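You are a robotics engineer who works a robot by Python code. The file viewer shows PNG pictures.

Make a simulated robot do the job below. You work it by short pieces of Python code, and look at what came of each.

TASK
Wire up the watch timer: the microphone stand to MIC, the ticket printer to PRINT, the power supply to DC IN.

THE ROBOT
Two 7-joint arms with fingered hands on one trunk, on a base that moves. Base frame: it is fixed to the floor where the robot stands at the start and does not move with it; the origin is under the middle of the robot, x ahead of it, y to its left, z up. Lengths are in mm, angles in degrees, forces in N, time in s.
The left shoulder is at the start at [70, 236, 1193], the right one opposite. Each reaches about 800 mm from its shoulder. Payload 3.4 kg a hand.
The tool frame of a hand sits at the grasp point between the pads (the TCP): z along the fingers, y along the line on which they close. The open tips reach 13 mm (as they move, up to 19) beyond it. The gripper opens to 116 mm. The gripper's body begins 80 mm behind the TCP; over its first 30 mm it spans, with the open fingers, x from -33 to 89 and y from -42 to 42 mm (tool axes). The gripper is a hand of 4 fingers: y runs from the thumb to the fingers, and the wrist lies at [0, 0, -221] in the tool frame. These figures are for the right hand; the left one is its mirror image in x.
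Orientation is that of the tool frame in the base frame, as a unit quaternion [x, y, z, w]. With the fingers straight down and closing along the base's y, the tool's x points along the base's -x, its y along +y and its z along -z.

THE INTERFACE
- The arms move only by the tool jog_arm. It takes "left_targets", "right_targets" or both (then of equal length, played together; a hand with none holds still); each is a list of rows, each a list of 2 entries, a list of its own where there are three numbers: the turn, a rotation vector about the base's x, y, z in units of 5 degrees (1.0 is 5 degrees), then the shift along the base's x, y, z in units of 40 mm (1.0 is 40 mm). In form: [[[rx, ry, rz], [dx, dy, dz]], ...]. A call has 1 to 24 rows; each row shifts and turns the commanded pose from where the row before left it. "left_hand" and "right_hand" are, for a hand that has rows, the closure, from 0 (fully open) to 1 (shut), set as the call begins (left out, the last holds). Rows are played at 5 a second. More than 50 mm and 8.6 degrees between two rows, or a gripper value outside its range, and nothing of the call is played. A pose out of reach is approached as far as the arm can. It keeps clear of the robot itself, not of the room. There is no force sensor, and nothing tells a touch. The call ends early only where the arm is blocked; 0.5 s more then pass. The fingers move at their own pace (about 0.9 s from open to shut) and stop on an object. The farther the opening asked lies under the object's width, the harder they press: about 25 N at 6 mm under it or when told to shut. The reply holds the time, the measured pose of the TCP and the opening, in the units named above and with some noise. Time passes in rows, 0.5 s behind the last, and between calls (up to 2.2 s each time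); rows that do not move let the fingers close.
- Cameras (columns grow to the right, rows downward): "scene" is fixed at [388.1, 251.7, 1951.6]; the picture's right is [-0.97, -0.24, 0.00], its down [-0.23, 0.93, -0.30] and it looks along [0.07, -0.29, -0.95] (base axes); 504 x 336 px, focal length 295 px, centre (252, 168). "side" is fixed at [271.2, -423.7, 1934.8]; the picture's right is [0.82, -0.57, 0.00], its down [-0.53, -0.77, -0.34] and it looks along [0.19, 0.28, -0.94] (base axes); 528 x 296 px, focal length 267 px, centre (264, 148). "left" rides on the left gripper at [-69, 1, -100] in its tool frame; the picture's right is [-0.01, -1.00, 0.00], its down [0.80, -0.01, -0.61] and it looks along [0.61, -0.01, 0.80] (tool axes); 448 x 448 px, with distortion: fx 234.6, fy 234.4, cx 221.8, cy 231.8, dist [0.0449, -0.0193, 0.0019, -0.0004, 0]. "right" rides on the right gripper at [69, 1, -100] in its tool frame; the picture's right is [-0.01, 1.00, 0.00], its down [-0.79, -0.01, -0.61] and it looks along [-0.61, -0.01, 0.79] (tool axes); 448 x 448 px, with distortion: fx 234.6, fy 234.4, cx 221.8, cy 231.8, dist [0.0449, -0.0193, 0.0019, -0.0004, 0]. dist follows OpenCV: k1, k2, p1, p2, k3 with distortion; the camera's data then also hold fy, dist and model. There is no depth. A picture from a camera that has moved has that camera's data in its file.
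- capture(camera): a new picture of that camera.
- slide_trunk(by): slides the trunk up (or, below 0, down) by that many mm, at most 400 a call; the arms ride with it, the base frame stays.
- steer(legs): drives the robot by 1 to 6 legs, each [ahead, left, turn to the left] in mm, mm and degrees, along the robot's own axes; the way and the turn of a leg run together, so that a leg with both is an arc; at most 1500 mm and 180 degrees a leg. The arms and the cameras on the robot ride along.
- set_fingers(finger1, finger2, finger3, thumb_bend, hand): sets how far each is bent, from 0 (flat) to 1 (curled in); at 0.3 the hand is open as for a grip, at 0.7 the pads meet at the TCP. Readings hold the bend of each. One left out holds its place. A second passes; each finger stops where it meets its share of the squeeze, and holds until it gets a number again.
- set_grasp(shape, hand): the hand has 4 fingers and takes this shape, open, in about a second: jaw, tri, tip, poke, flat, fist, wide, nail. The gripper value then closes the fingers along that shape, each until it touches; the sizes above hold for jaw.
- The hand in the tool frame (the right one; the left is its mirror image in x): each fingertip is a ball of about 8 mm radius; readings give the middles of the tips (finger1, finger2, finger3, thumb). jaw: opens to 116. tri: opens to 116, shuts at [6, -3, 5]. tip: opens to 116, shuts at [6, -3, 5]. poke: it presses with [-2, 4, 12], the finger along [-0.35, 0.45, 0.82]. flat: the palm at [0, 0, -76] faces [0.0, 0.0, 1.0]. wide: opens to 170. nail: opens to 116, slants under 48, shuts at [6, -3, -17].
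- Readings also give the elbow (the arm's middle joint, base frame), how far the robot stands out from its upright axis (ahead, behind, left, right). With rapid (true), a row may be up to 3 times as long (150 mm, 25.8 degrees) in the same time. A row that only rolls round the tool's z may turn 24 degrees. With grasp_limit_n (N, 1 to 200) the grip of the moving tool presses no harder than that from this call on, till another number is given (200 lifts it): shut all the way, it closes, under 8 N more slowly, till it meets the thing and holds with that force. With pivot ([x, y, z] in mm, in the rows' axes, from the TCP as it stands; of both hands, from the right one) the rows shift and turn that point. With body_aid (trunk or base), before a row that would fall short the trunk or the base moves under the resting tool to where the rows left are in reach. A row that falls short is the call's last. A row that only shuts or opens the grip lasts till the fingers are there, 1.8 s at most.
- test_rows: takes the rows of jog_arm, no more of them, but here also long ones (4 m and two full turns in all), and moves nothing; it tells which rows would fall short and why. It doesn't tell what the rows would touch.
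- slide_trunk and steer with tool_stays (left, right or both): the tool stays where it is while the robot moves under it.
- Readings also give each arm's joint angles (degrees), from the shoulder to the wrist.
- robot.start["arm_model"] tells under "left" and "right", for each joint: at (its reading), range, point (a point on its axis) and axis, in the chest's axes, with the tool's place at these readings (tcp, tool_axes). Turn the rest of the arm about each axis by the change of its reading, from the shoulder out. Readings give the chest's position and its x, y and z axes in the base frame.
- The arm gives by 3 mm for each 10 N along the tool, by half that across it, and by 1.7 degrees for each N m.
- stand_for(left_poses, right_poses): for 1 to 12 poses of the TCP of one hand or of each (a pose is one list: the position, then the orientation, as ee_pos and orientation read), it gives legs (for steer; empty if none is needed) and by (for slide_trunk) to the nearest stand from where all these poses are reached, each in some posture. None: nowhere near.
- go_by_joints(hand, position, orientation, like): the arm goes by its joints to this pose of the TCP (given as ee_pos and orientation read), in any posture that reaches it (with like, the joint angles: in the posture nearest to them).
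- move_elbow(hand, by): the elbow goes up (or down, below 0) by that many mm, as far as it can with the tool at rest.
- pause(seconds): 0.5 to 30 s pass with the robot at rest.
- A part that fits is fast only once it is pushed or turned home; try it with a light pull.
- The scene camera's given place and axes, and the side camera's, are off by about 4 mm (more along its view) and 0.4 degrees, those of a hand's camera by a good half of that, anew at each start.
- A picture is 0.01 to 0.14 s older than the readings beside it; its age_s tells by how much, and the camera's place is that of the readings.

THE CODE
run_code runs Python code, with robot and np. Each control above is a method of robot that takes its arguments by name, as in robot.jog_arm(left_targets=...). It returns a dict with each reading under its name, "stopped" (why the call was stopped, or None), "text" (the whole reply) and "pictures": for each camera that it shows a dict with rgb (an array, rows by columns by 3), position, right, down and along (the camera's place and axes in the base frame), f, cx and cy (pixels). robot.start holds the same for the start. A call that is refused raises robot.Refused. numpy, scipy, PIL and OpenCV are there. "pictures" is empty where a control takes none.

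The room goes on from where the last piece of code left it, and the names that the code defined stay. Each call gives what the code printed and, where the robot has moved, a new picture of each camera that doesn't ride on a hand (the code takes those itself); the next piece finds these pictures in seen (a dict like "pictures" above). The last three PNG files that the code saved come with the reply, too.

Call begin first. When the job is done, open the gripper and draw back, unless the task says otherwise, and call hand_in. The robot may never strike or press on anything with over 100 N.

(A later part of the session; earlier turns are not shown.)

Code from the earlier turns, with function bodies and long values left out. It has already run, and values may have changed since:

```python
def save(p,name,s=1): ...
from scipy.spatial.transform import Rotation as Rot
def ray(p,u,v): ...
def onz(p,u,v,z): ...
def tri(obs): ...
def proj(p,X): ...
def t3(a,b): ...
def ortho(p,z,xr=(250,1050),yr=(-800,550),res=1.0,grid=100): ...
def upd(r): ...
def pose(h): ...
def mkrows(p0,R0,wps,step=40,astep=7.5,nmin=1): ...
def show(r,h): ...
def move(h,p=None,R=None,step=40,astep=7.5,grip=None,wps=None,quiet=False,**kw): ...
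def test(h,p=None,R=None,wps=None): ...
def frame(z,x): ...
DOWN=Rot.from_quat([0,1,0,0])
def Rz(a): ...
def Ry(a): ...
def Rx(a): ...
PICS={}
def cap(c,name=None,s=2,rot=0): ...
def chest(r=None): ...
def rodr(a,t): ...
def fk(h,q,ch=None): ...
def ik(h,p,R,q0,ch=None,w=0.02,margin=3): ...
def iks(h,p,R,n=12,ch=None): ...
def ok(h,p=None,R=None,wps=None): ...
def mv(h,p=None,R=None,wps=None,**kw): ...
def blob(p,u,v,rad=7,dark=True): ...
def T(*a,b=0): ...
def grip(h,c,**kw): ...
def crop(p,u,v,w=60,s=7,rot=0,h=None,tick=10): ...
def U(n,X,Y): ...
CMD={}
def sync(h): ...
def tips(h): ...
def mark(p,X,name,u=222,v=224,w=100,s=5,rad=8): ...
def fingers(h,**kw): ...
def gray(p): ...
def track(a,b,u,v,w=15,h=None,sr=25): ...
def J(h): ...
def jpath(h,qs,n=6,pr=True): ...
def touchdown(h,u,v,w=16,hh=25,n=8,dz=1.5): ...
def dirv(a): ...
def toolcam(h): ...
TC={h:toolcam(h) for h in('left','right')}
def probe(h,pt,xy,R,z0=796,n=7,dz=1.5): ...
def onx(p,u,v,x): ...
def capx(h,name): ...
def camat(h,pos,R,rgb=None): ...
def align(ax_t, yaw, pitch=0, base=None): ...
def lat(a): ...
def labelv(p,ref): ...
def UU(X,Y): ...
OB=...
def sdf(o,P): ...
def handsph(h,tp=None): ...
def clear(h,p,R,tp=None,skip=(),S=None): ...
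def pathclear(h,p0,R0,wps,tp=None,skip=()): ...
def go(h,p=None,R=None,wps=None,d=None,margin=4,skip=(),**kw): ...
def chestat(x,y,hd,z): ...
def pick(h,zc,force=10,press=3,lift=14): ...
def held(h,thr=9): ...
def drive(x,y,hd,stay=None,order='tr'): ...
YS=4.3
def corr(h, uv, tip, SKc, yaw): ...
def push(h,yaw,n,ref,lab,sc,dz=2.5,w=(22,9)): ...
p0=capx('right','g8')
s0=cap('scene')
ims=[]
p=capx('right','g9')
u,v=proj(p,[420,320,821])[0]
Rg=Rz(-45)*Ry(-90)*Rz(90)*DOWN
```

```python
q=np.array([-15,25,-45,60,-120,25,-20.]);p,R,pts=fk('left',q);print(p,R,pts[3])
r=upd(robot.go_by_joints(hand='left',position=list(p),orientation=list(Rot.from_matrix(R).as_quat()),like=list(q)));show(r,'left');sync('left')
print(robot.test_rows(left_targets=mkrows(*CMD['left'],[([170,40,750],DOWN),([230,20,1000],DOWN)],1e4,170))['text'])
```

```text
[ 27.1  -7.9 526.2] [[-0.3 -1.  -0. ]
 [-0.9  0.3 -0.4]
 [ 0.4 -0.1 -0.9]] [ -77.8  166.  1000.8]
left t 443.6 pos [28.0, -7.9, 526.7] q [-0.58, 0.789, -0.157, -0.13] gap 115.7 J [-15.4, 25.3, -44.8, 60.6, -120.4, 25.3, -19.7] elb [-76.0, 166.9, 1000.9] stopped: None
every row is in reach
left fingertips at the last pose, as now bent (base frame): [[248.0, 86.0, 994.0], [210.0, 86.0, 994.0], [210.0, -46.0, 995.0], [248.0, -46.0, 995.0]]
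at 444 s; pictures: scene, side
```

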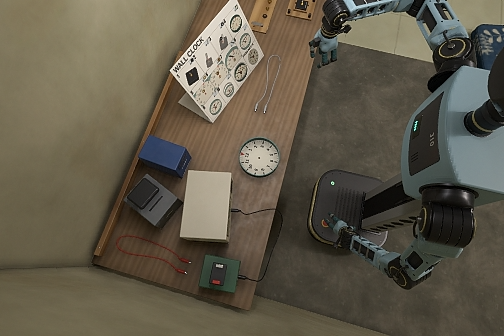

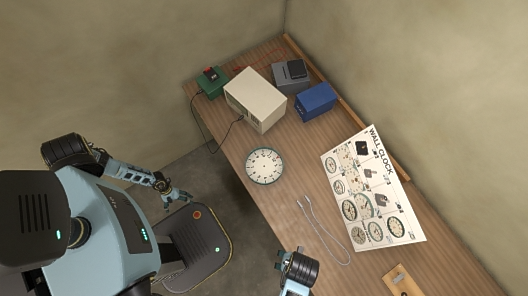

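```python
go('left',wps=[([170,40,750],DOWN),([230,40,1000],DOWN)],grip=0.9)
go('right',[170,-560,1020],Rz(60)*DOWN)
print(clear('right',CMD['right'][0]+[290,0,0],CMD['right'][1])[:2],clear('left',CMD['left'][0]+[290,0,0],CMD['left'][1])[:2])
drive(185,-170,0)
```

```text
left t 447.9 cmd [ 230.   40. 1000.] meas-cmd [-2.  -0.7  1.5] rot [-0.2  0.1  0.2] gap 12.1 J [  34.   59.  -39.  138. -108.  108.  -25.] elb [  78.  291. 1133.]
right t 449.3 cmd [ 170. -560. 1020.] meas-cmd [0.7 2.7 0.5] rot [ 0.1 -0.1 -0.4] gap 34.5 J [ 49. 118. -60. 140. -84.  72.  57.] elb [-104. -658. 1336.]
[(10.3, 'card', 'f2.1'), (226.6, 'table', 'tip1')] [(60.1, 'timer', 'tip3'), (196.8, 'dial', 'tip2')]
base [191.6, -167.4, -0.0] stopped None out [426.0, 263.0, 532.0, 559.0] t 451.3
left t 451.3 pos [522.1, 41.3, 1000.2] q [-0.004, 1.0, -0.002, -0.003] gap 12.1 J [33.8, 59.1, -38.8, 138.8, -107.7, 108.0, -24.9] elb [366.7, 293.2, 1135.0] stopped: None
right t 451.3 pos [466.4, -555.5, 1018.8] q [-0.503, 0.865, 0.0, -0.001] gap 34.5 J [49.1, 118.4, -59.8, 140.7, -83.7, 71.4, 55.9] elb [189.0, -655.9, 1336.1] stopped: None
at 451 s; pictures: scene, side
```

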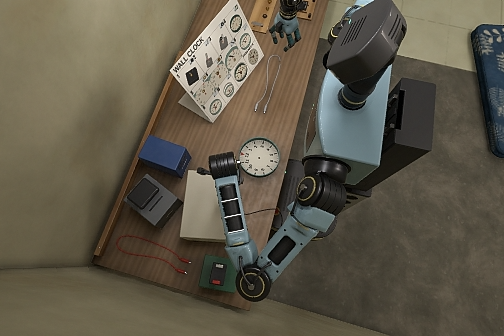

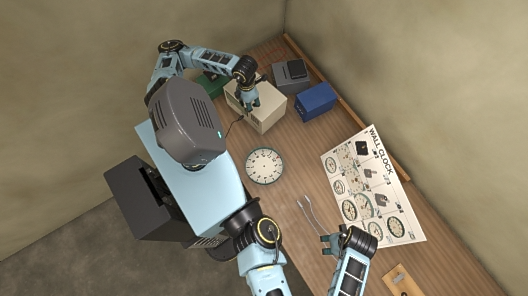

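```python
go('left',[715,140,980],Rz(5)*DOWN,step=30,hold=2)
p=capx('left','h1');save(p,'h1.png',2)
go('left',[735,60,980],step=30,hold=2)
p=capx('left','h2');save(p,'h2.png',2)
save(ortho(PICS['h1'],926,(560,760),(-40,280),0.3,20),'o1.png')
```

```text
left t 453.6 cmd [715. 140. 980.] meas-cmd [-0.7 -0.9  0.9] rot [-0.1 -0.2 -0.1] gap 12.1 J [  55.   48.  -49.   87. -114.  101.  -57.] elb [ 435.  258. 1155.]
left t 455.3 cmd [735.  60. 980.] meas-cmd [-1.3 -0.3  1. ] rot [-0.1 -0.2 -0.1] gap 12.1 J [  59.   36.  -53.   83. -117.  102.  -50.] elb [ 475.  211. 1149.]
at 455 s; pictures: scene, side, h1.png, h2.png, o1.png
```

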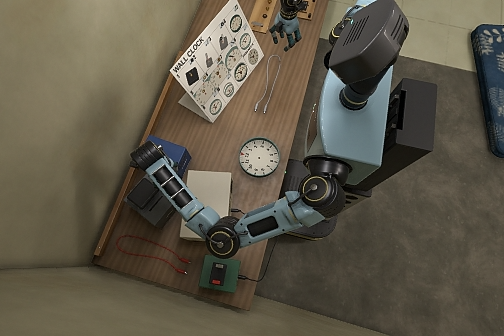

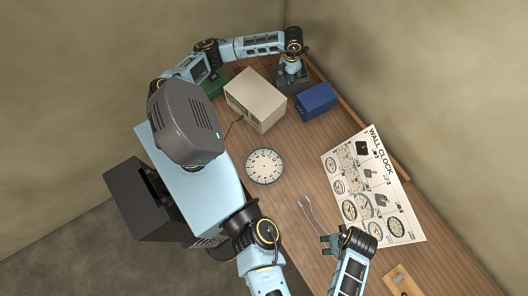

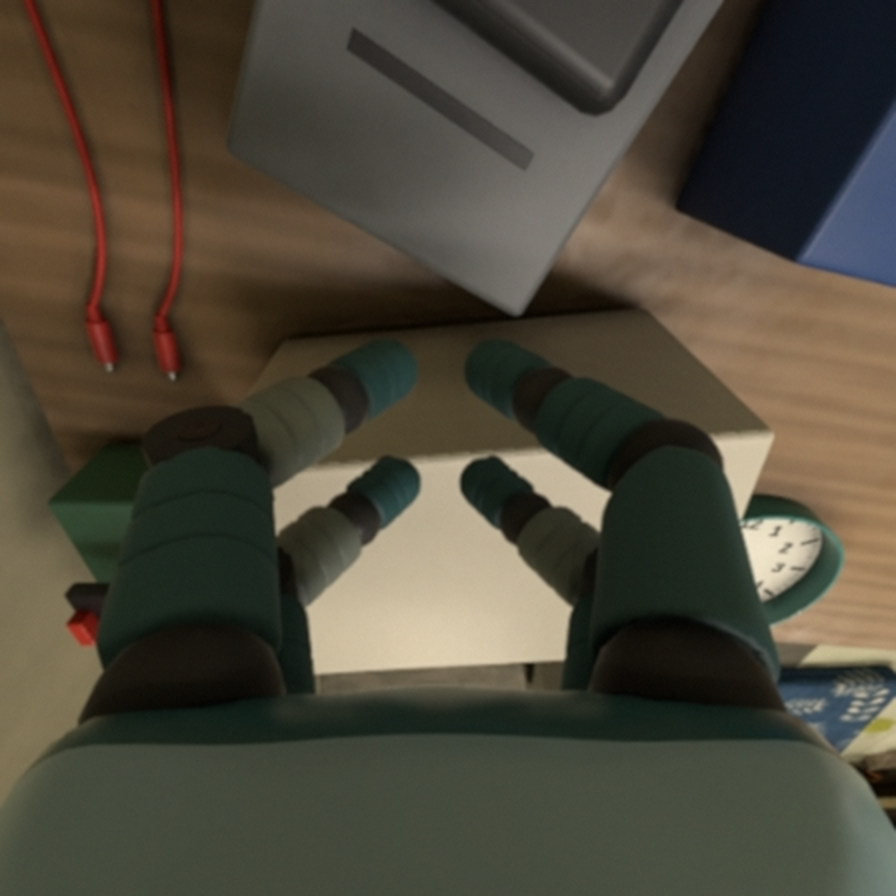

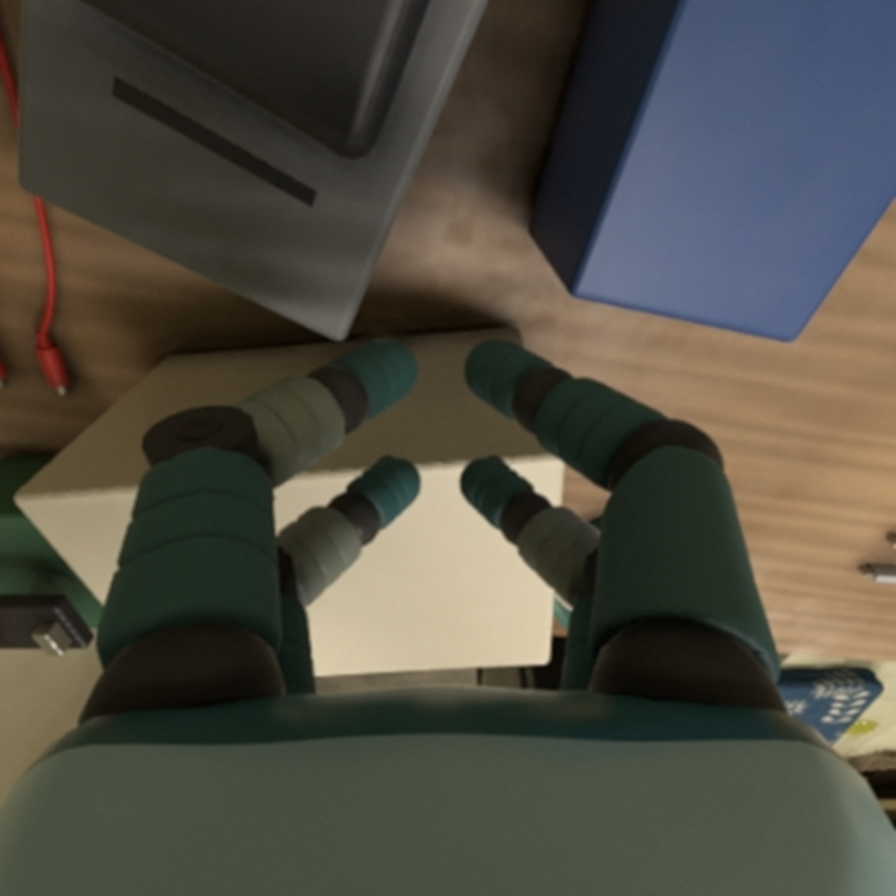

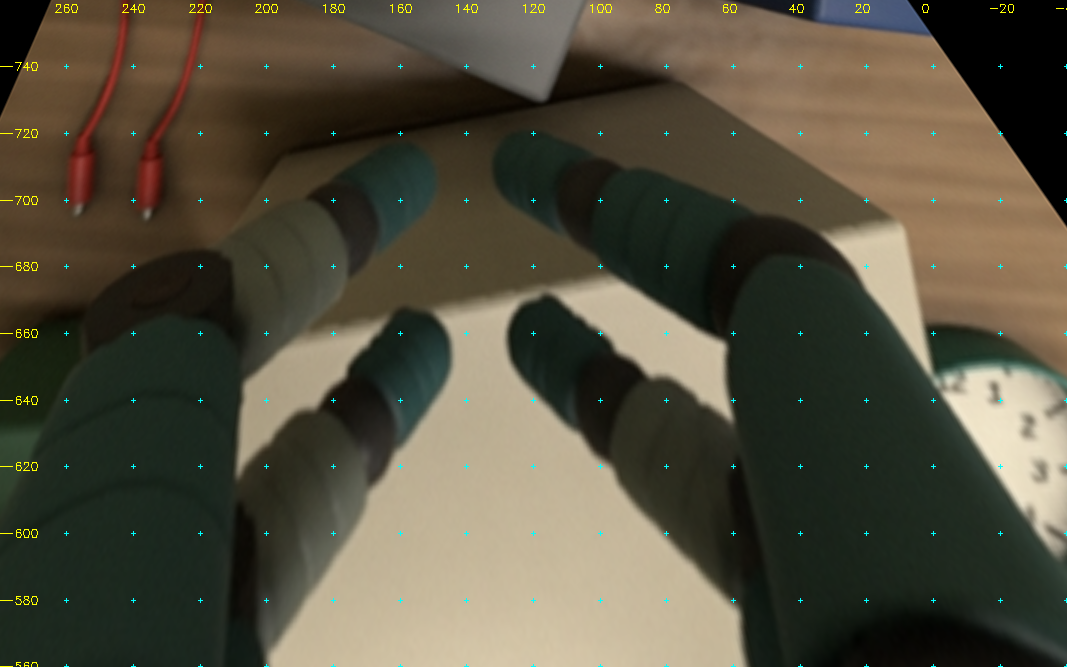

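```python
OB['timer'].update(c=[592.5,110.5],yaw=11.2)
RP=Rz(11)*Ry(4)*DOWN
go('left',[711,118,950],RP,step=25)
go('left',[711,118,893],step=15,hold=1)
print(clear('left',*CMD['left'])[:3])
p0=cap('left');s0=cap('side');ims=[p0]
for i in range(4):
    go('left',d=[-6,0,0],step=3,hold=1,skip=('timer',),check=False)
    s=cap('side');print(track(s0,s,262,133,7,sr=8)[0],track(s0,s,263,120,7,sr=8)[0],track(s0,s,240,117,7,sr=8)[0])
save(cap('left'),'c.png',2)
```

```text
left t 456.5 cmd [711. 118. 950.] meas-cmd [-2.9  0.4  0.8] rot [ 0.1 -0.2 -0.2] gap 12.1 J [  54.   45.  -51.   84. -114.  101.  -50.] elb [ 442.  247. 1145.]
Traceback (most recent call last):
  File "code92", line 5, in <module>
    go('left',[711,118,893],step=15,hold=1)
    ~~^^^^^^^^^^^^^^^^^^^^^^^^^^^^^^^^^^^^^
  File "code71", line 64, in go
    if min(cs)[0]<margin or ct[0]<-5: raise RuntimeError('clearance %s %s'%(min(cs),ct))
                                      ^^^^^^^^^^^^^^^^^^^^^^^^^^^^^^^^^^^^^^^^^^^^^^^^^^
RuntimeError: clearance (3.8, 'printer', 'tip3') (98.8, 'table', 'tip3')
at 457 s; pictures: scene, side
```

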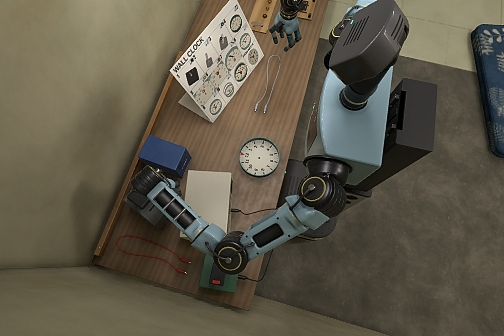

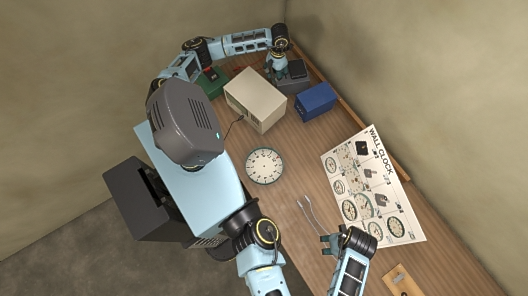

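```python
go('left',[711,118,895],step=15,hold=1)
print(clear('left',*CMD['left'])[:3])
p0=cap('left');s0=cap('side');ims=[p0]
for i in range(4):
    go('left',d=[-7,0,0],step=3.5,hold=1,skip=('timer',),check=False)
    s=cap('side');print(track(s0,s,262,133,7,sr=8)[0],track(s0,s,263,120,7,sr=8)[0],track(s0,s,240,117,7,sr=8)[0])
save(cap('left'),'c.png',2)
```

```text
left t 457.8 cmd [711. 118. 895.] meas-cmd [-2.4 -1.   0.4] rot [ 0.2 -0.2 -0.2] gap 12.2 J [  50.   43.  -54.   79. -116.   94.  -52.] elb [ 440.  238. 1129.]
[(5.8, 'printer', 'tip3'), (9.1, 'timer', 'f2.1'), (41.5, 'lid', 'f3.1')]
left t 458.7 cmd [704. 118. 895.] meas-cmd [-0.5  0.8  0.2] rot [ 0.1 -0.3 -0.2] gap 12.2 J [  49.   44.  -54.   81. -116.   93.  -51.] elb [ 435.  245. 1126.]
[ 0. -0.] [-0. -0.] [-0.1  0. ]
left t 459.7 cmd [697. 118. 895.] meas-cmd [4.  1.7 0.4] rot [ 0.1 -0.3 -0.2] gap 11.3 J [  49.   45.  -54.   83. -116.   93.  -50.] elb [ 431.  245. 1130.]
[-0. -0.] [-0.  0.] [-0.1 -0. ]
left t 460.7 cmd [690. 118. 895.] meas-cmd [1.8 0.9 0.2] rot [ 0.2 -0.2 -0.1] gap 11.4 J [  48.   46.  -53.   86. -116.   93.  -49.] elb [ 427.  252. 1128.]
[-1.6  1.3] [-1.7  1. ] [-1.6  1. ]
left t 462.0 cmd [683. 118. 895.] meas-cmd [2.2 1.6 0.4] rot [ 0.2 -0.1  0. ] gap 13.0 J [  46.   47.  -52.   88. -116.   94.  -48.] elb [ 421.  256. 1126.]
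[-2.7  2.1] [-2.9  1.9] [-2.9  1.9]
at 462 s; pictures: scene, side, c.png
```

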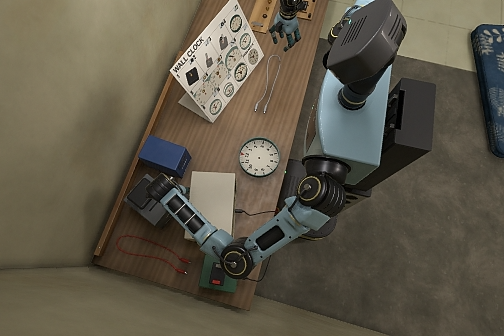

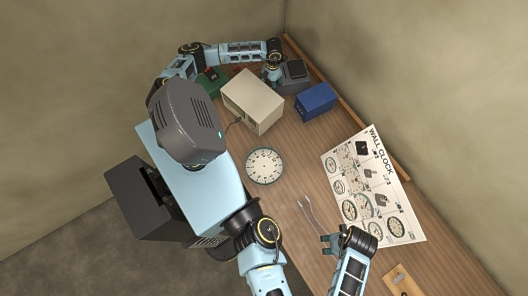

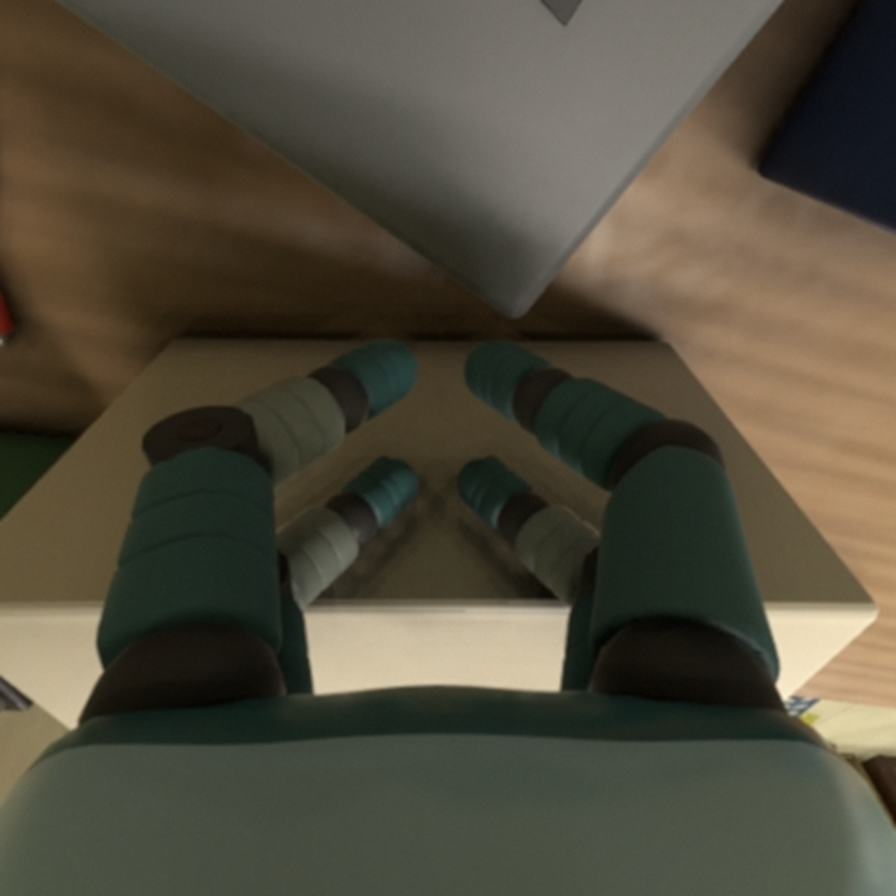

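```python
for i in range(3):
    go('left',d=[-18,1,0],step=4,hold=1,skip=('timer',),check=False)
    s=cap('side');print(track(s0,s,262,133,7,sr=20)[0],track(s0,s,263,120,7,sr=20)[0])
go('left',d=[14,0,0],step=7,skip=('timer',))
OB['timer'].update(c=[524,112])
go('left',[655,118,1000],step=30,hold=2,skip=('timer',))
p=capx('left','h3');save(ortho(p,926,(400,700),(-60,300),0.35,20),'o1.png')
```

```text
left t 463.7 cmd [665. 119. 895.] meas-cmd [ 3.8  0.5 -0.6] rot [ 0.2 -0.1  0. ] gap 12.2 J [  43.   50.  -51.   93. -115.   94.  -46.] elb [ 410.  263. 1126.]
[-5.6  4.3] [-5.9  4. ]
left t 465.5 cmd [647. 120. 895.] meas-cmd [ 3.   0.5 -0.8] rot [ 0.2 -0.1  0. ] gap 12.5 J [  41.   53.  -51.   98. -114.   93.  -44.] elb [ 394.  272. 1128.]
[-8.7  6.3] [-9.4  6.5]
left t 467.2 cmd [629. 121. 895.] meas-cmd [ 3.7  2.2 -0.8] rot [ 0.2 -0.1  0.2] gap 12.2 J [  39.   56.  -50.  102. -114.   92.  -42.] elb [ 383.  286. 1133.]
[-11.7   8.3] [-12.7   8.2]
left t 468.4 cmd [643. 121. 895.] meas-cmd [-1.8 -0.7  0. ] rot [ 0.2 -0.1 -0.1] gap 11.7 J [  40.   54.  -51.   99. -114.   93.  -44.] elb [ 392.  276. 1129.]
left t 469.8 cmd [ 655.  118. 1000.] meas-cmd [-2.1  0.5  0.5] rot [ 0.3 -0.2 -0.3] gap 11.9 J [  53.   55.  -49.  102. -105.  105.  -41.] elb [ 414.  281. 1164.]
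at 470 s; pictures: scene, side, o1.png
```

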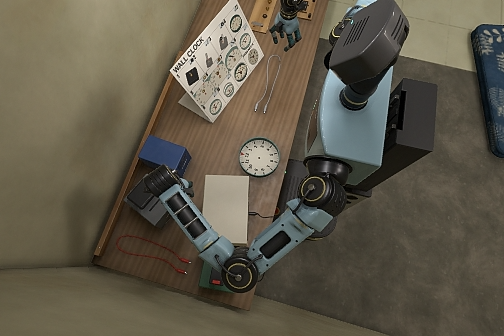

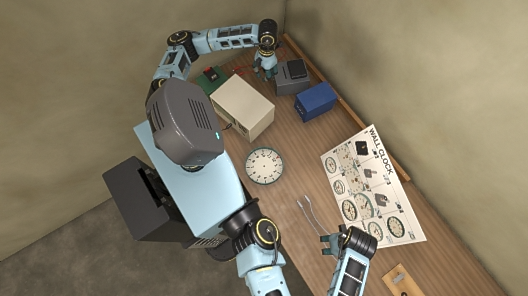

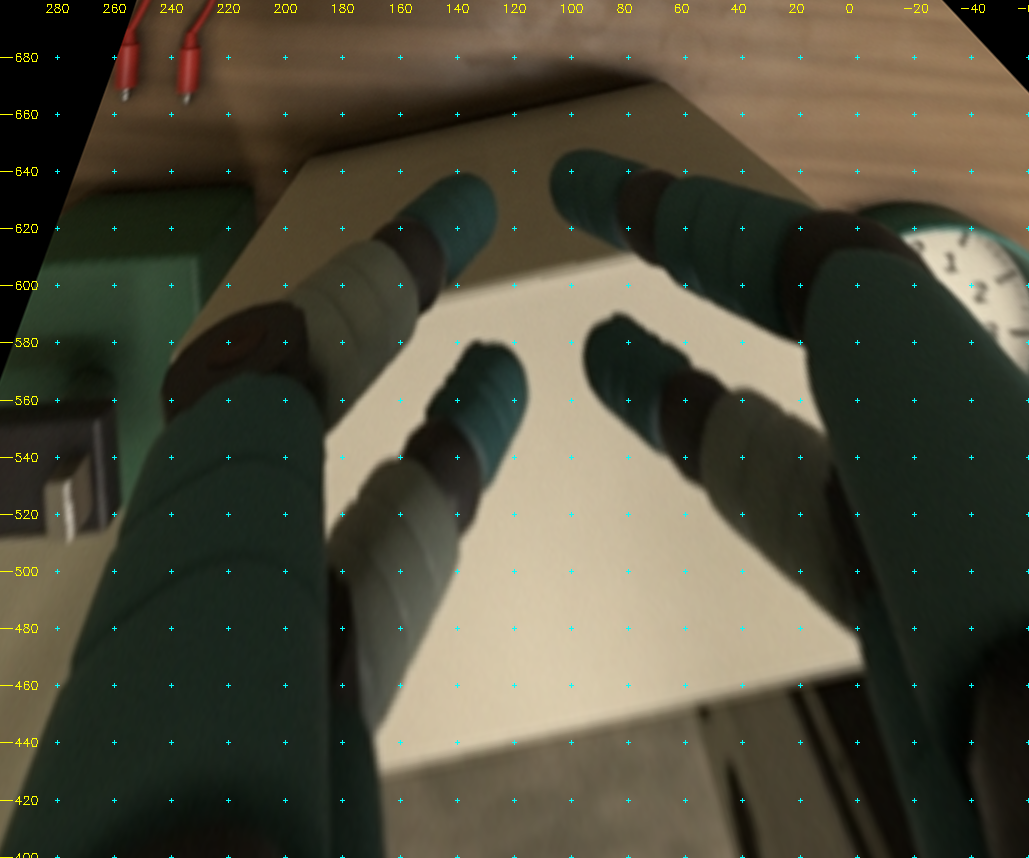

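```python
p=PICS['h3']
def wpt(x,y,z,z2): return onz(p,*proj(p,[x,y,z])[0],z2)
a=wpt(645,192,926,782);b=wpt(672,67,926,782);print(a,b,np.degrees(np.arctan2(b[0]-a[0],a[1]-b[1])))
yw=np.degrees(np.arctan2(b[0]-a[0],a[1]-b[1]));OB['timer'].update(c=list(((a+b)/2-79*dirv(yw))[:2]),yaw=yw);print(OB['timer'])
grip('left',0.7)
go('left',[680,318,930],DOWN,step=25,hold=2)
p=capx('left','h4');save(ortho(p,787,(590,720),(280,390),0.15,10),'o1.png')
Rl=lambda yaw,tilt=0:Rz(yaw)*Ry(-tilt)*Rz(180)*DOWN
go('left',wps=[([670,200,990],Rz(60)*DOWN),([665,195,990],Rl(-23))],step=30)
go('left',[682,190,850],step=25,hold=2)
p=capx('left','h5');save(np.rot90(p['rgb'],2).copy(),'h5.png',2)
```

```text
[576.2 240.9 782. ] [626.1  10.1 782. ] 12.194161178180135
{'c': [np.float64(523.948218251393), np.float64(108.8444778490979)], 'yaw': np.float64(12.194161178180135), 'h': [80, 120], 'z': (781, 927)}
left grip 0.7 gap 34.4 [0.58, 0.58, 0.58, 0.58] [[-18.9, 25.2, 4.6], [18.5, 25.0, 5.4], [18.4, -26.0, 5.0], [-17.9, -25.8, 5.1]]
left t 473.5 cmd [680. 318. 930.] meas-cmd [-1.1  0.8 -0.2] rot [-0.2 -0.1  0. ] gap 34.4 J [  47.   66.  -48.   75. -106.   87.  -87.] elb [ 374.  308. 1178.]
left t 478.4 cmd [665. 195. 990.] meas-cmd [-1.  -0.5  0.2] rot [0.3 0.2 0. ] gap 34.6 J [  44.   61.  -38.   98. -110.  102.   93.] elb [ 383.  297. 1162.]
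left t 480.1 cmd [682. 190. 850.] meas-cmd [-1.1 -0.4  0. ] rot [0.3 0.2 0. ] gap 34.6 J [  36.   52.  -46.   83. -120.   85.   87.] elb [ 392.  270. 1116.]
at 480 s; pictures: scene, side, o1.png, h5.png
```

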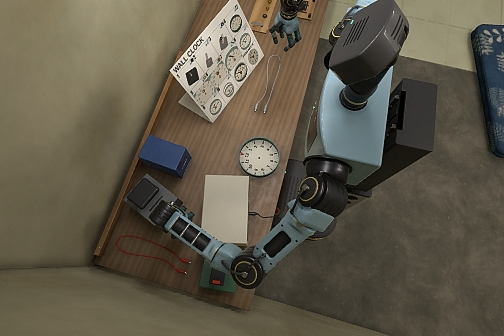

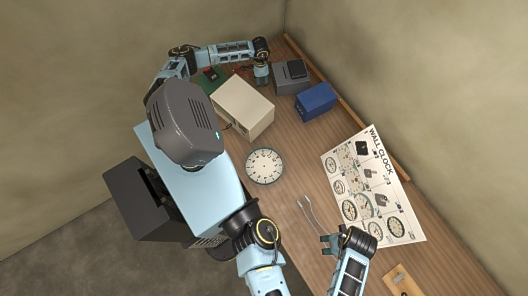

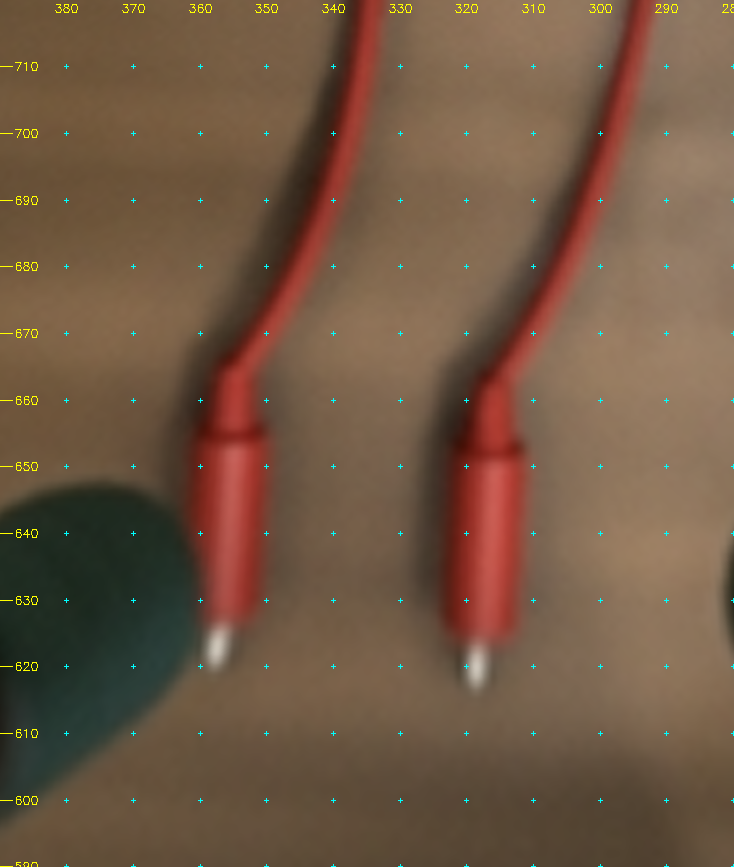

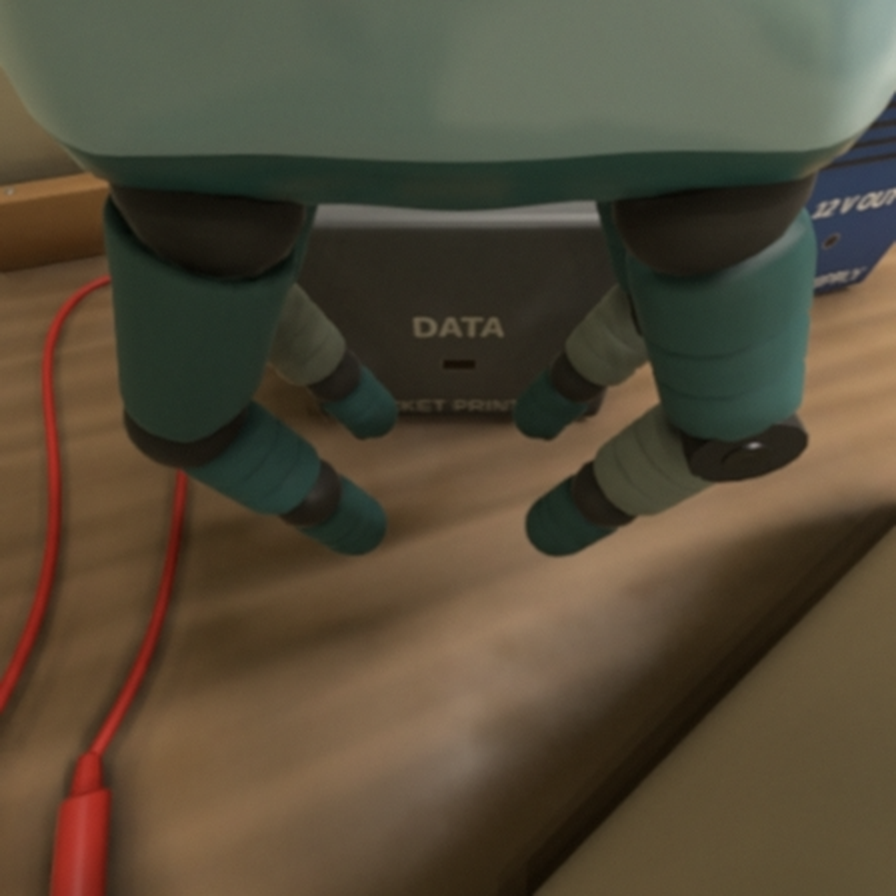

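```python
SD=np.array([743,164,820.]);names=['h5']
for n,tp in (('h6',[700,208,835]),('h7',[680,163,835]),('h8',[703,181,826])):
    go('left',tp,step=20,hold=2);capx('left',n);names.append(n)
def enh(im):
    im=im.astype(float);lo,hi=np.percentile(im,[0.5,99.5]);return np.clip((im-lo)/(hi-lo)*255,0,255).astype(np.uint8)
def cropE(p,u,v,w,s,h=None):
    if isinstance(p,str):p=PICS[p]
    h=h or w;q=dict(p);rgb=p['rgb'].copy();sl=np.s_[int(max(0,v-h)):int(v+h),int(max(0,u-w)):int(u+w)];rgb[sl]=enh(rgb[sl]);q['rgb']=rgb
    return crop(q,u,v,w,s,h=h)
save(np.hstack([cropE(n,*proj(PICS[n],SD)[0],22,9) for n in names]),'c.png')
print([proj(PICS[n],SD)[0] for n in names])
```

```text
left t 481.1 cmd [700. 208. 835.] meas-cmd [-1.6 -0.9  0. ] rot [0.3 0.2 0. ] gap 34.6 J [  39.   48.  -46.   74. -121.   82.   82.] elb [ 402.  256. 1111.]
left t 482.5 cmd [680. 163. 835.] meas-cmd [-0.7 -1.  -0.4] rot [0.4 0.2 0. ] gap 34.6 J [  36.   49.  -47.   84. -122.   84.   91.] elb [ 394.  258. 1107.]
left t 483.8 cmd [703. 181. 826.] meas-cmd [-2.3 -0.8  0.3] rot [0.4 0.2 0. ] gap 34.6 J [  39.   45.  -48.   74. -122.   82.   85.] elb [ 408.  250. 1104.]
[array([221.6, 272.3]), array([189.6, 276.8]), array([256.9, 278.6]), array([224.4, 276.3])]
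at 484 s; pictures: scene, side, c.png
```

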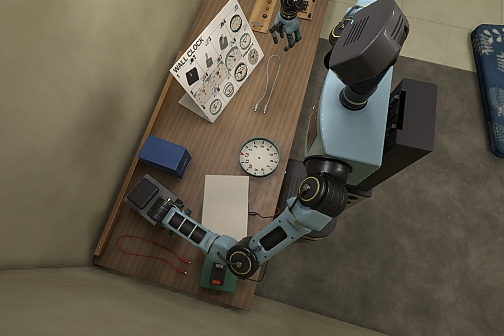

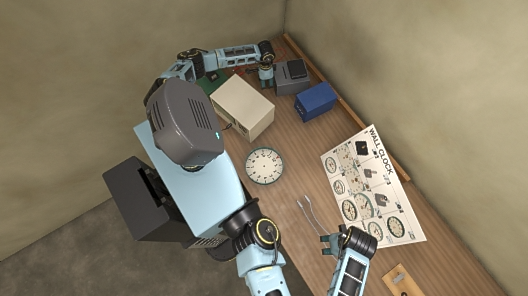

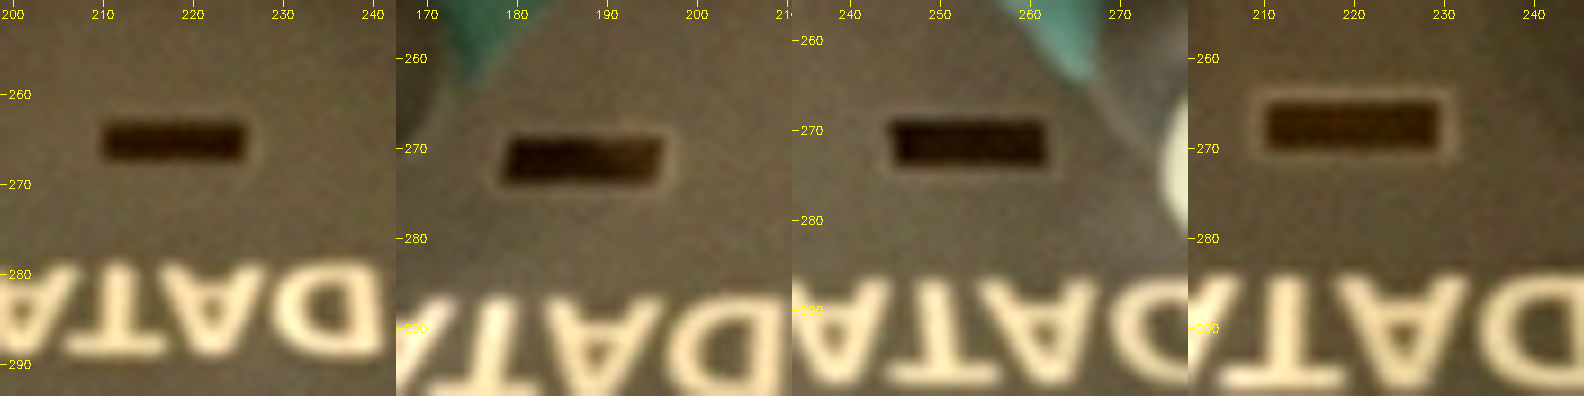

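```python
obs=[]
for n,(u,v) in zip(names,[(217.9,265.1),(187.2,271.3),(253.2,271.3),(219.8,267.5)]):
    obs.append((PICS[n],*blob(PICS[n],u,v,12)));print(np.round(obs[-1][1:],1))
print(tri(obs),tri([(camat('left',*o[0]['cmd']),o[1],o[2]) for o in obs]))
print('with far views',tri(obs+[(PICS['a7'],465/2,616/2),(PICS['a8'],523/2,488/2)]))
go('left',[680,185,1000],step=30)
go('left',[620,60,1010],Rl(0),step=35)
drive(0,-280,0)
go('right',wps=[([400,-450,950],Rz(90)*DOWN),([492,-345,835],Rz(90)*DOWN)],grip=0.8,hold=2)
p=capx('right','i1');save(ortho(p,795,(470,550),(-420,-330),0.1,10),'o1.png')
```

```text
[217.9 265.4]
[185.7 271.3]
[253.1 271.4]
[219.7 267.6]
(array([737.5, 163.2, 817.7]), array([0.4, 1.1, 0.1, 0.6])) (array([743.3, 161.3, 816.3]), array([0.6, 0.3, 0.5, 1. ]))
with far views (array([740.4, 163. , 815.1]), array([1.1, 1.6, 0.3, 1.2, 2.8, 1.3]))
left t 485.6 cmd [ 680.  185. 1000.] meas-cmd [-0.1 -1.5  0.1] rot [0.4 0.2 0. ] gap 34.6 J [  48.   57.  -40.   96. -111.  104.   93.] elb [ 396.  288. 1158.]
left t 487.0 cmd [ 620.   60. 1010.] meas-cmd [-1.5  0.6 -1.9] rot [0.1 0.2 0. ] gap 34.6 J [  52.   54.  -50.  116. -106.  105.  142.] elb [ 412.  277. 1160.]
base [5.3, -277.1, 0.0] stopped None out [474.0, 263.0, 519.0, 560.0] t 489.1
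left t 489.1 pos [427.4, -48.8, 1009.8] q [1.0, 0.002, 0.0, -0.001] gap 34.6 J [52.0, 54.1, -50.5, 116.0, -106.3, 105.3, 142.3] elb [221.4, 169.1, 1160.2] stopped: None
right t 489.1 pos [275.6, -664.1, 1020.0] q [-0.505, 0.863, 0.0, 0.001] gap 34.5 J [48.9, 117.9, -59.7, 140.3, -83.8, 71.6, 56.0] elb [1.2, -768.2, 1335.4] stopped: None
right t 492.9 cmd [ 492. -345.  835.] meas-cmd [ 1.1 -1.1  1.6] rot [-0. -0.  0.] gap 22.7 J [  52.   18.  -72.   76. -126.   86.   53.] elb [ 291. -574. 1095.]
at 493 s; pictures: scene, side, o1.png
```

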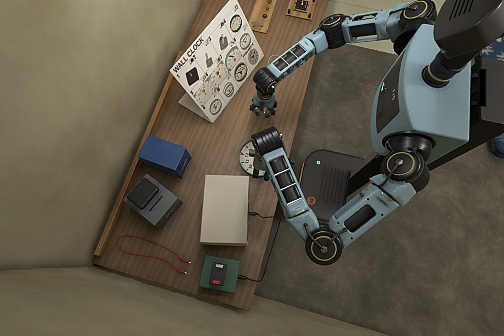

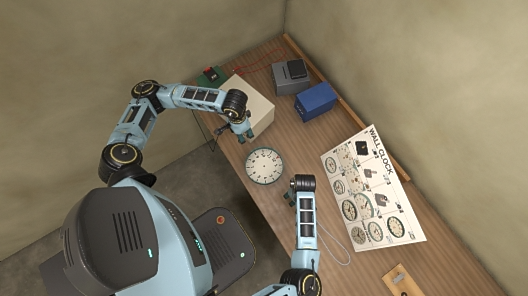

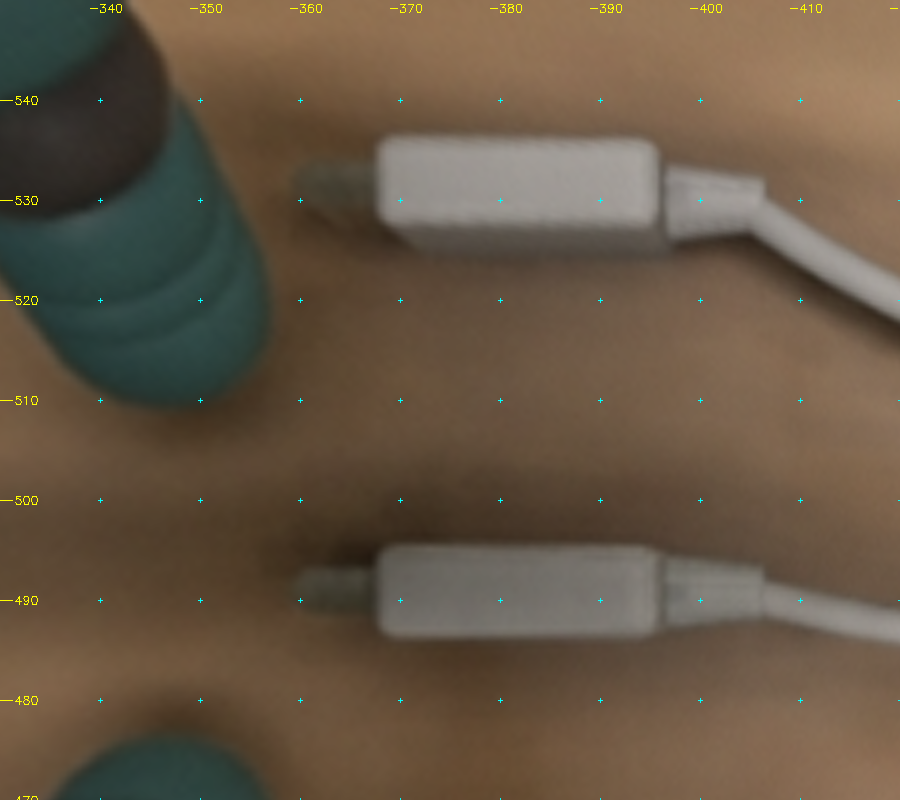

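```python
PR=np.array([19,0,5.]);PFL=np.array([19,0,5.])   # right: camera-side pair; left: far-from-camera pair
def hh(pR,RR,pL,RL,tR=None,tL=None):
    A,NA=handsph('right',tR);B,NB=handsph('left',tL)
    a=pR+RR.apply(A[:,:3]);b=pL+RL.apply(B[:,:3])
    D=np.linalg.norm(a[:,None]-b[None],axis=2)-A[:,3][:,None]-B[:,3][None];i,j=np.unravel_index(D.argmin(),D.shape)
    return round(D[i,j],1),NA[i],NB[j]
def tps(h,ycam,yfar):
    m=1 if h=='right' else -1
    return np.array([[m*19,ycam,5],[-m*19,yfar,5],[-m*19,-yfar,5],[m*19,-ycam,5.]])
HO=np.array([420,-230,900.]);psi=0
RG=Rz(psi)*Rx(90)*DOWN
for tilt in (10,15,20):
  for sep in (15,18):
    RL=Rl(psi,tilt);pg=HO+sep*dirv(psi)-RG.apply(PR);pl=HO-RL.apply(PFL)
    print(tilt,sep,[hh(pg,RG,pl,RL,tps('right',10,5),tps('left',y,y)) for y in (13,22)])
print(clear('right',pg,RG,tps('right',10,5))[:3],clear('left',pl,RL)[:3])
W=[([492,-353,795],Rz(90)*DOWN),([480,-330,900],Rz(90)*DOWN),(HO+[0,-20,0],Rz(45)*Rx(45)*DOWN),(pg,RG)]
print(robot.test_rows(right_targets=mkrows(*CMD['right'],W,1e4,170))['text'])
print(robot.test_rows(left_targets=mkrows(*CMD['left'],[(pl+[0,0,60],RL),(pl,RL)],1e4,170))['text'])
q=J('right')
for p_,R_ in W:q,e=ik('right',np.array(p_,float),R_,q);print(q,e)
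```

```text
10 15 [(np.float64(-1.9), 'f0.0', 'f1.1'), (np.float64(-2.6), 'f0.0', 'f1.1')]
10 18 [(np.float64(1.0), 'f0.0', 'f1.1'), (np.float64(0.4), 'f0.0', 'f1.1')]
15 15 [(np.float64(1.6), 'f0.0', 'f1.1'), (np.float64(1.0), 'f0.0', 'f1.1')]
15 18 [(np.float64(4.5), 'f0.0', 'f1.1'), (np.float64(4.0), 'f0.0', 'f1.1')]
20 15 [(np.float64(3.6), 'f0.2', 'f1.2'), (np.float64(4.5), 'f0.0', 'f1.1')]
20 18 [(np.float64(6.2), 'f0.2', 'f1.2'), (np.float64(7.5), 'f0.0', 'f1.1')]
[(40.4, 'dial', 'f3.1'), (59.2, 'card', 'wristj'), (59.7, 'table', 'f3.1')] [(66.2, 'dial', 'tip3'), (98.9, 'table', 'tip3'), (152.8, 'timer', 'f2.1')]
every row is in reach
right fingertips at the last pose, as now bent (base frame): [[439.0, -230.0, 920.0], [477.0, -230.0, 919.0], [477.0, -231.0, 880.0], [440.0, -230.0, 880.0]]
every row is in reach
left fingertips at the last pose, as now bent (base frame): [[383.0, -255.0, 886.0], [419.0, -255.0, 898.0], [419.0, -204.0, 898.0], [385.0, -204.0, 886.0]]
[  49.8   16.9  -73.    69.5 -127.    79.7   50.3] 0.0017137270439830901
[  56.    19.2  -69.2   85.  -122.5   94.2   58.7] 0.003365751082461002
[ 45.5   9.5 -51.5  63.7 -96.1  95.   85.7] 0.0035803530089222953
[ 17.2   6.5 -22.2  61.6 -73.   73.8  75. ] 0.004782791358251453
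at 493 s; pictures: scene, side
```

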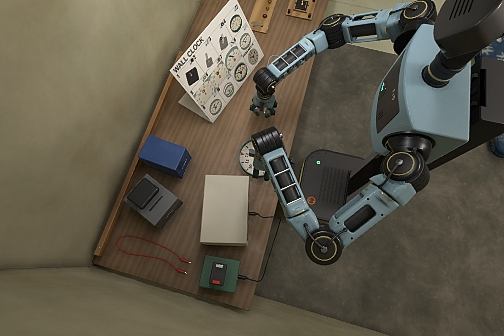

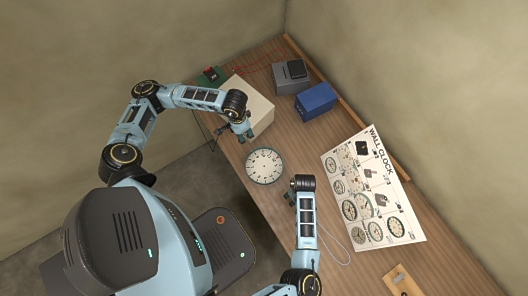

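```python
np.set_printoptions(precision=2)
TC0={h:dict(TC[h]) for h in TC}
def atdepth(c,u,v,dep):
    o,d=ray(c,u,v);return o+d*dep/(d@c['along'])
SH={'right':np.array([-19,0,5.])-atdepth(TC0['right'],221.5,241.5,135.4),'left':np.array([19,0,5.])-atdepth(TC0['left'],219.5,243,141.4)};print(SH)
for h in TC:TC[h]['position']=TC0[h]['position']+SH[h]
print('check rear pairs',proj(TC['right'],[[19,0,5]]),proj(TC['left'],[[-19,0,5]]))
def capx(h,name=None):
    p=dict(cap(h));p['cmd']=CMD[h];p['meas']=pose(h);p['position']=p['position']+p['meas'][1].apply(SH[h])
    if name:PICS[name]=p
    return p
YT=12.2
SP=np.r_[OB['timer']['c'],820.3]-79*dirv(YT)-80*lat(YT);print(SP)
go('left',[385,-5,900],Rl(YT,15),step=30)
names=[]
for n,a,b,z in (('j1',70,-30,826),('j2',70,25,826),('j3',66,0,850),('j4',62,0,822)):
    tp=SP-a*dirv(YT)+b*lat(YT);tp[2]=z
    go('left',tp,step=20,hold=2);capx('left',n);names.append(n)
save(np.hstack([cropE(n,*proj(PICS[n],SP)[0],25,8) for n in names]),'c.png');save(np.rot90(PICS['j4']['rgb'],2).copy(),'j4.png',2)
```

```text
{'right': array([-1.16,  0.3 ,  0.99]), 'left': array([-3.4 , -1.66, -3.12])}
check rear pairs [[220.45 180.5 ]] [[219.64 185.4 ]]
[463.64  13.96 820.3 ]
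left t 494.4 cmd [385.  -5. 900.] meas-cmd [-0.1  1.8 -1.8] rot [-0.35  0.28 -0.08] gap 34.6 J [  29.   73.  -56.  131. -132.   76.  160.] elb [ 133.  214. 1170.]
left t 495.8 cmd [401.56 -30.16 826.  ] meas-cmd [-1.86 -0.94 -2.2 ] rot [-0.06 -0.03 -0.28] gap 34.6 J [  26.   60.  -61.  118. -144.   73.  160.] elb [ 155.  181. 1116.]
left t 496.9 cmd [389.94  23.6  826.  ] meas-cmd [-0.84 -1.   -2.5 ] rot [-0.17 -0.04 -0.3 ] gap 34.6 J [  22.   70.  -59.  120. -140.   64.  156.] elb [ 129.  207. 1153.]
left t 497.9 cmd [399.13   0.01 850.  ] meas-cmd [-1.23  1.09 -2.7 ] rot [-0.06 -0.03 -0.28] gap 34.6 J [  27.   68.  -60.  122. -138.   70.  158.] elb [ 141.  203. 1148.]
left t 498.9 cmd [403.04   0.85 822.  ] meas-cmd [-0.54  1.45 -1.7 ] rot [-0.17 -0.04 -0.3 ] gap 34.6 J [  26.   65.  -61.  117. -141.   67.  157.] elb [ 141.  195. 1135.]
at 499 s; pictures: scene, side, c.png, j4.png
```

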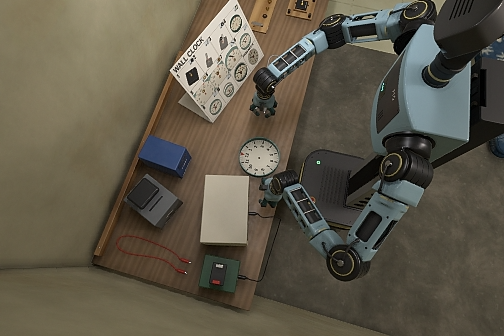

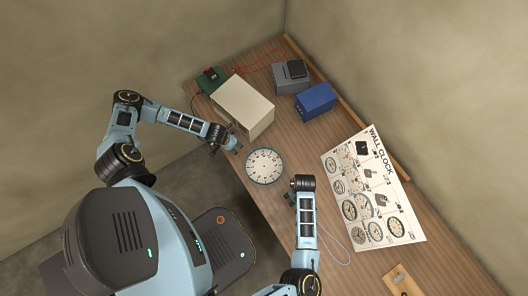

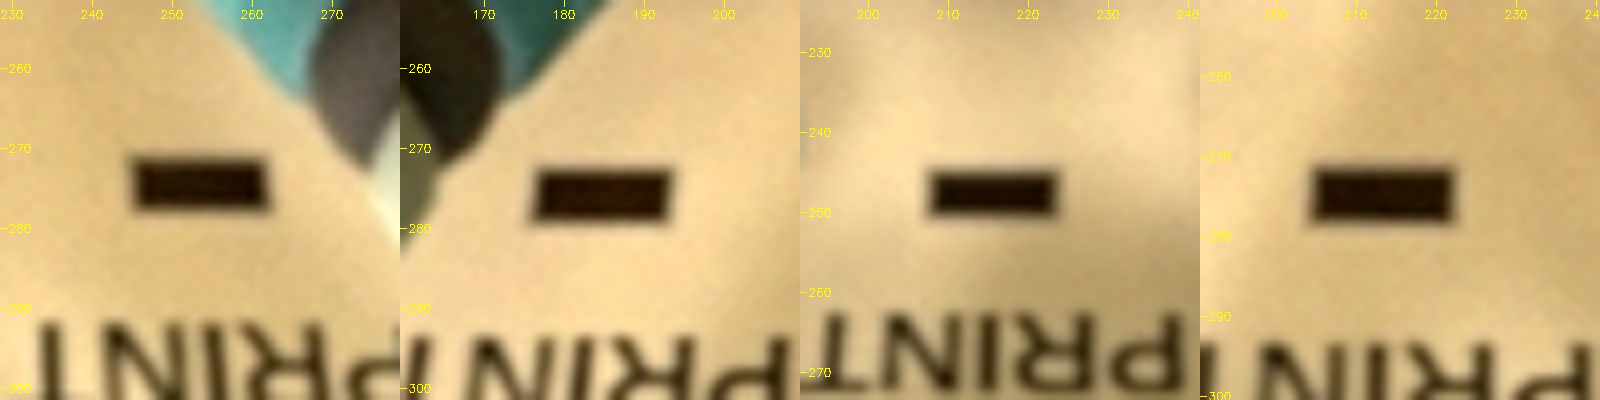

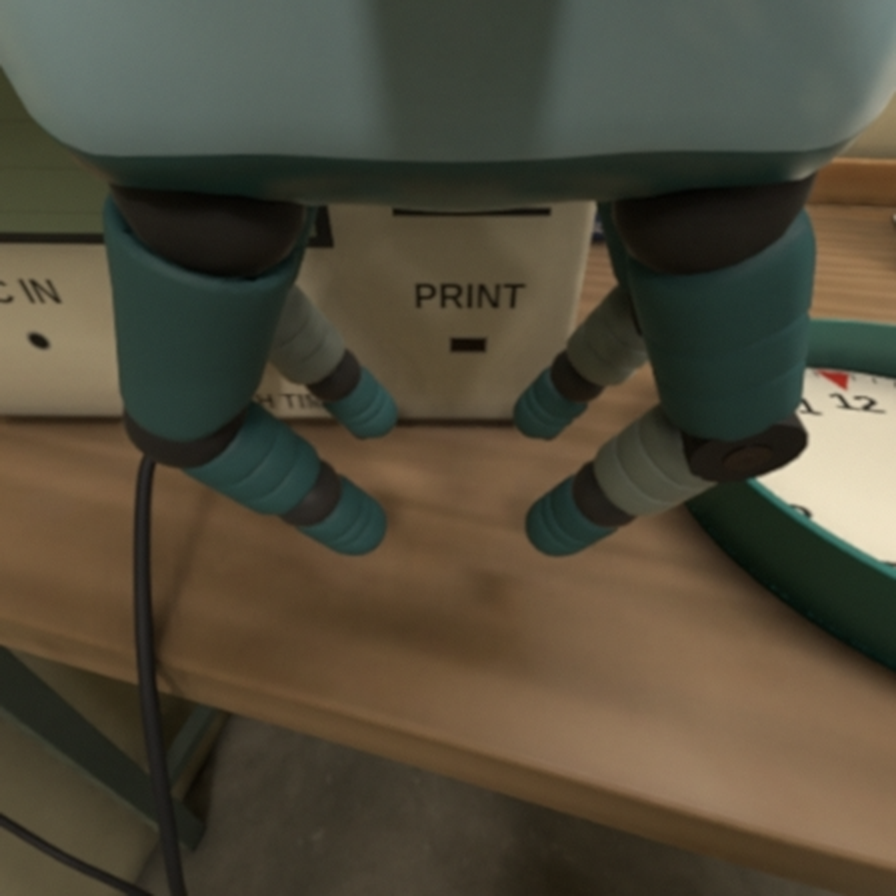

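```python
obs=[]
for n,(u,v) in zip(names,[(253.5,274.6),(184.7,276),(215.7,247.8),(213.5,274.8)]):
    obs.append((PICS[n],*blob(PICS[n],u,v,13)))
SPm,e1=tri(obs);SPc,e2=tri([(camat('left',*o[0]['cmd']),o[1],o[2]) for o in obs]);print(SPm,e1,SPc,e2)
a,b=[onz(PICS['j4'],*UU(*x),781) for x in [(5,420),(510,425)]];print(a,b,np.degrees(np.arctan2(b[0]-a[0],a[1]-b[1])))
go('left',[385,-5,900],step=30,quiet=True)
go('left',[385,-130,990],Rl(0,15),step=35,grip=0.76)
p=capx('right','i2');cm=camat('right',*CMD['right'])
print(onz(p,*proj(PICS['i1'],[491,-367.6,795])[0],797),onz(cm,*proj(PICS['i1'],[491,-367.6,795])[0],797) )
save(crop(p,222,150,70,6),'c.png')
```

```text
[463.43  12.65 818.71] [1.03 0.9  0.45 0.88] [467.63  11.33 820.13] [0.89 0.66 0.4  1.22]
[423.28 200.87 781.  ] [468.08  -6.77 781.  ] 12.1758215238673
left t 501.7 cmd [ 385. -130.  990.] meas-cmd [ 1.2  1.1 -2.4] rot [-0.26  0.18  0.2 ] gap 27.4 J [  45.   48.  -57.  135. -127.  103.  161.] elb [ 223.  145. 1126.]
[ 490.66 -367.3   797.  ] [ 490.48 -368.    797.  ]
at 502 s; pictures: scene, side, c.png
```

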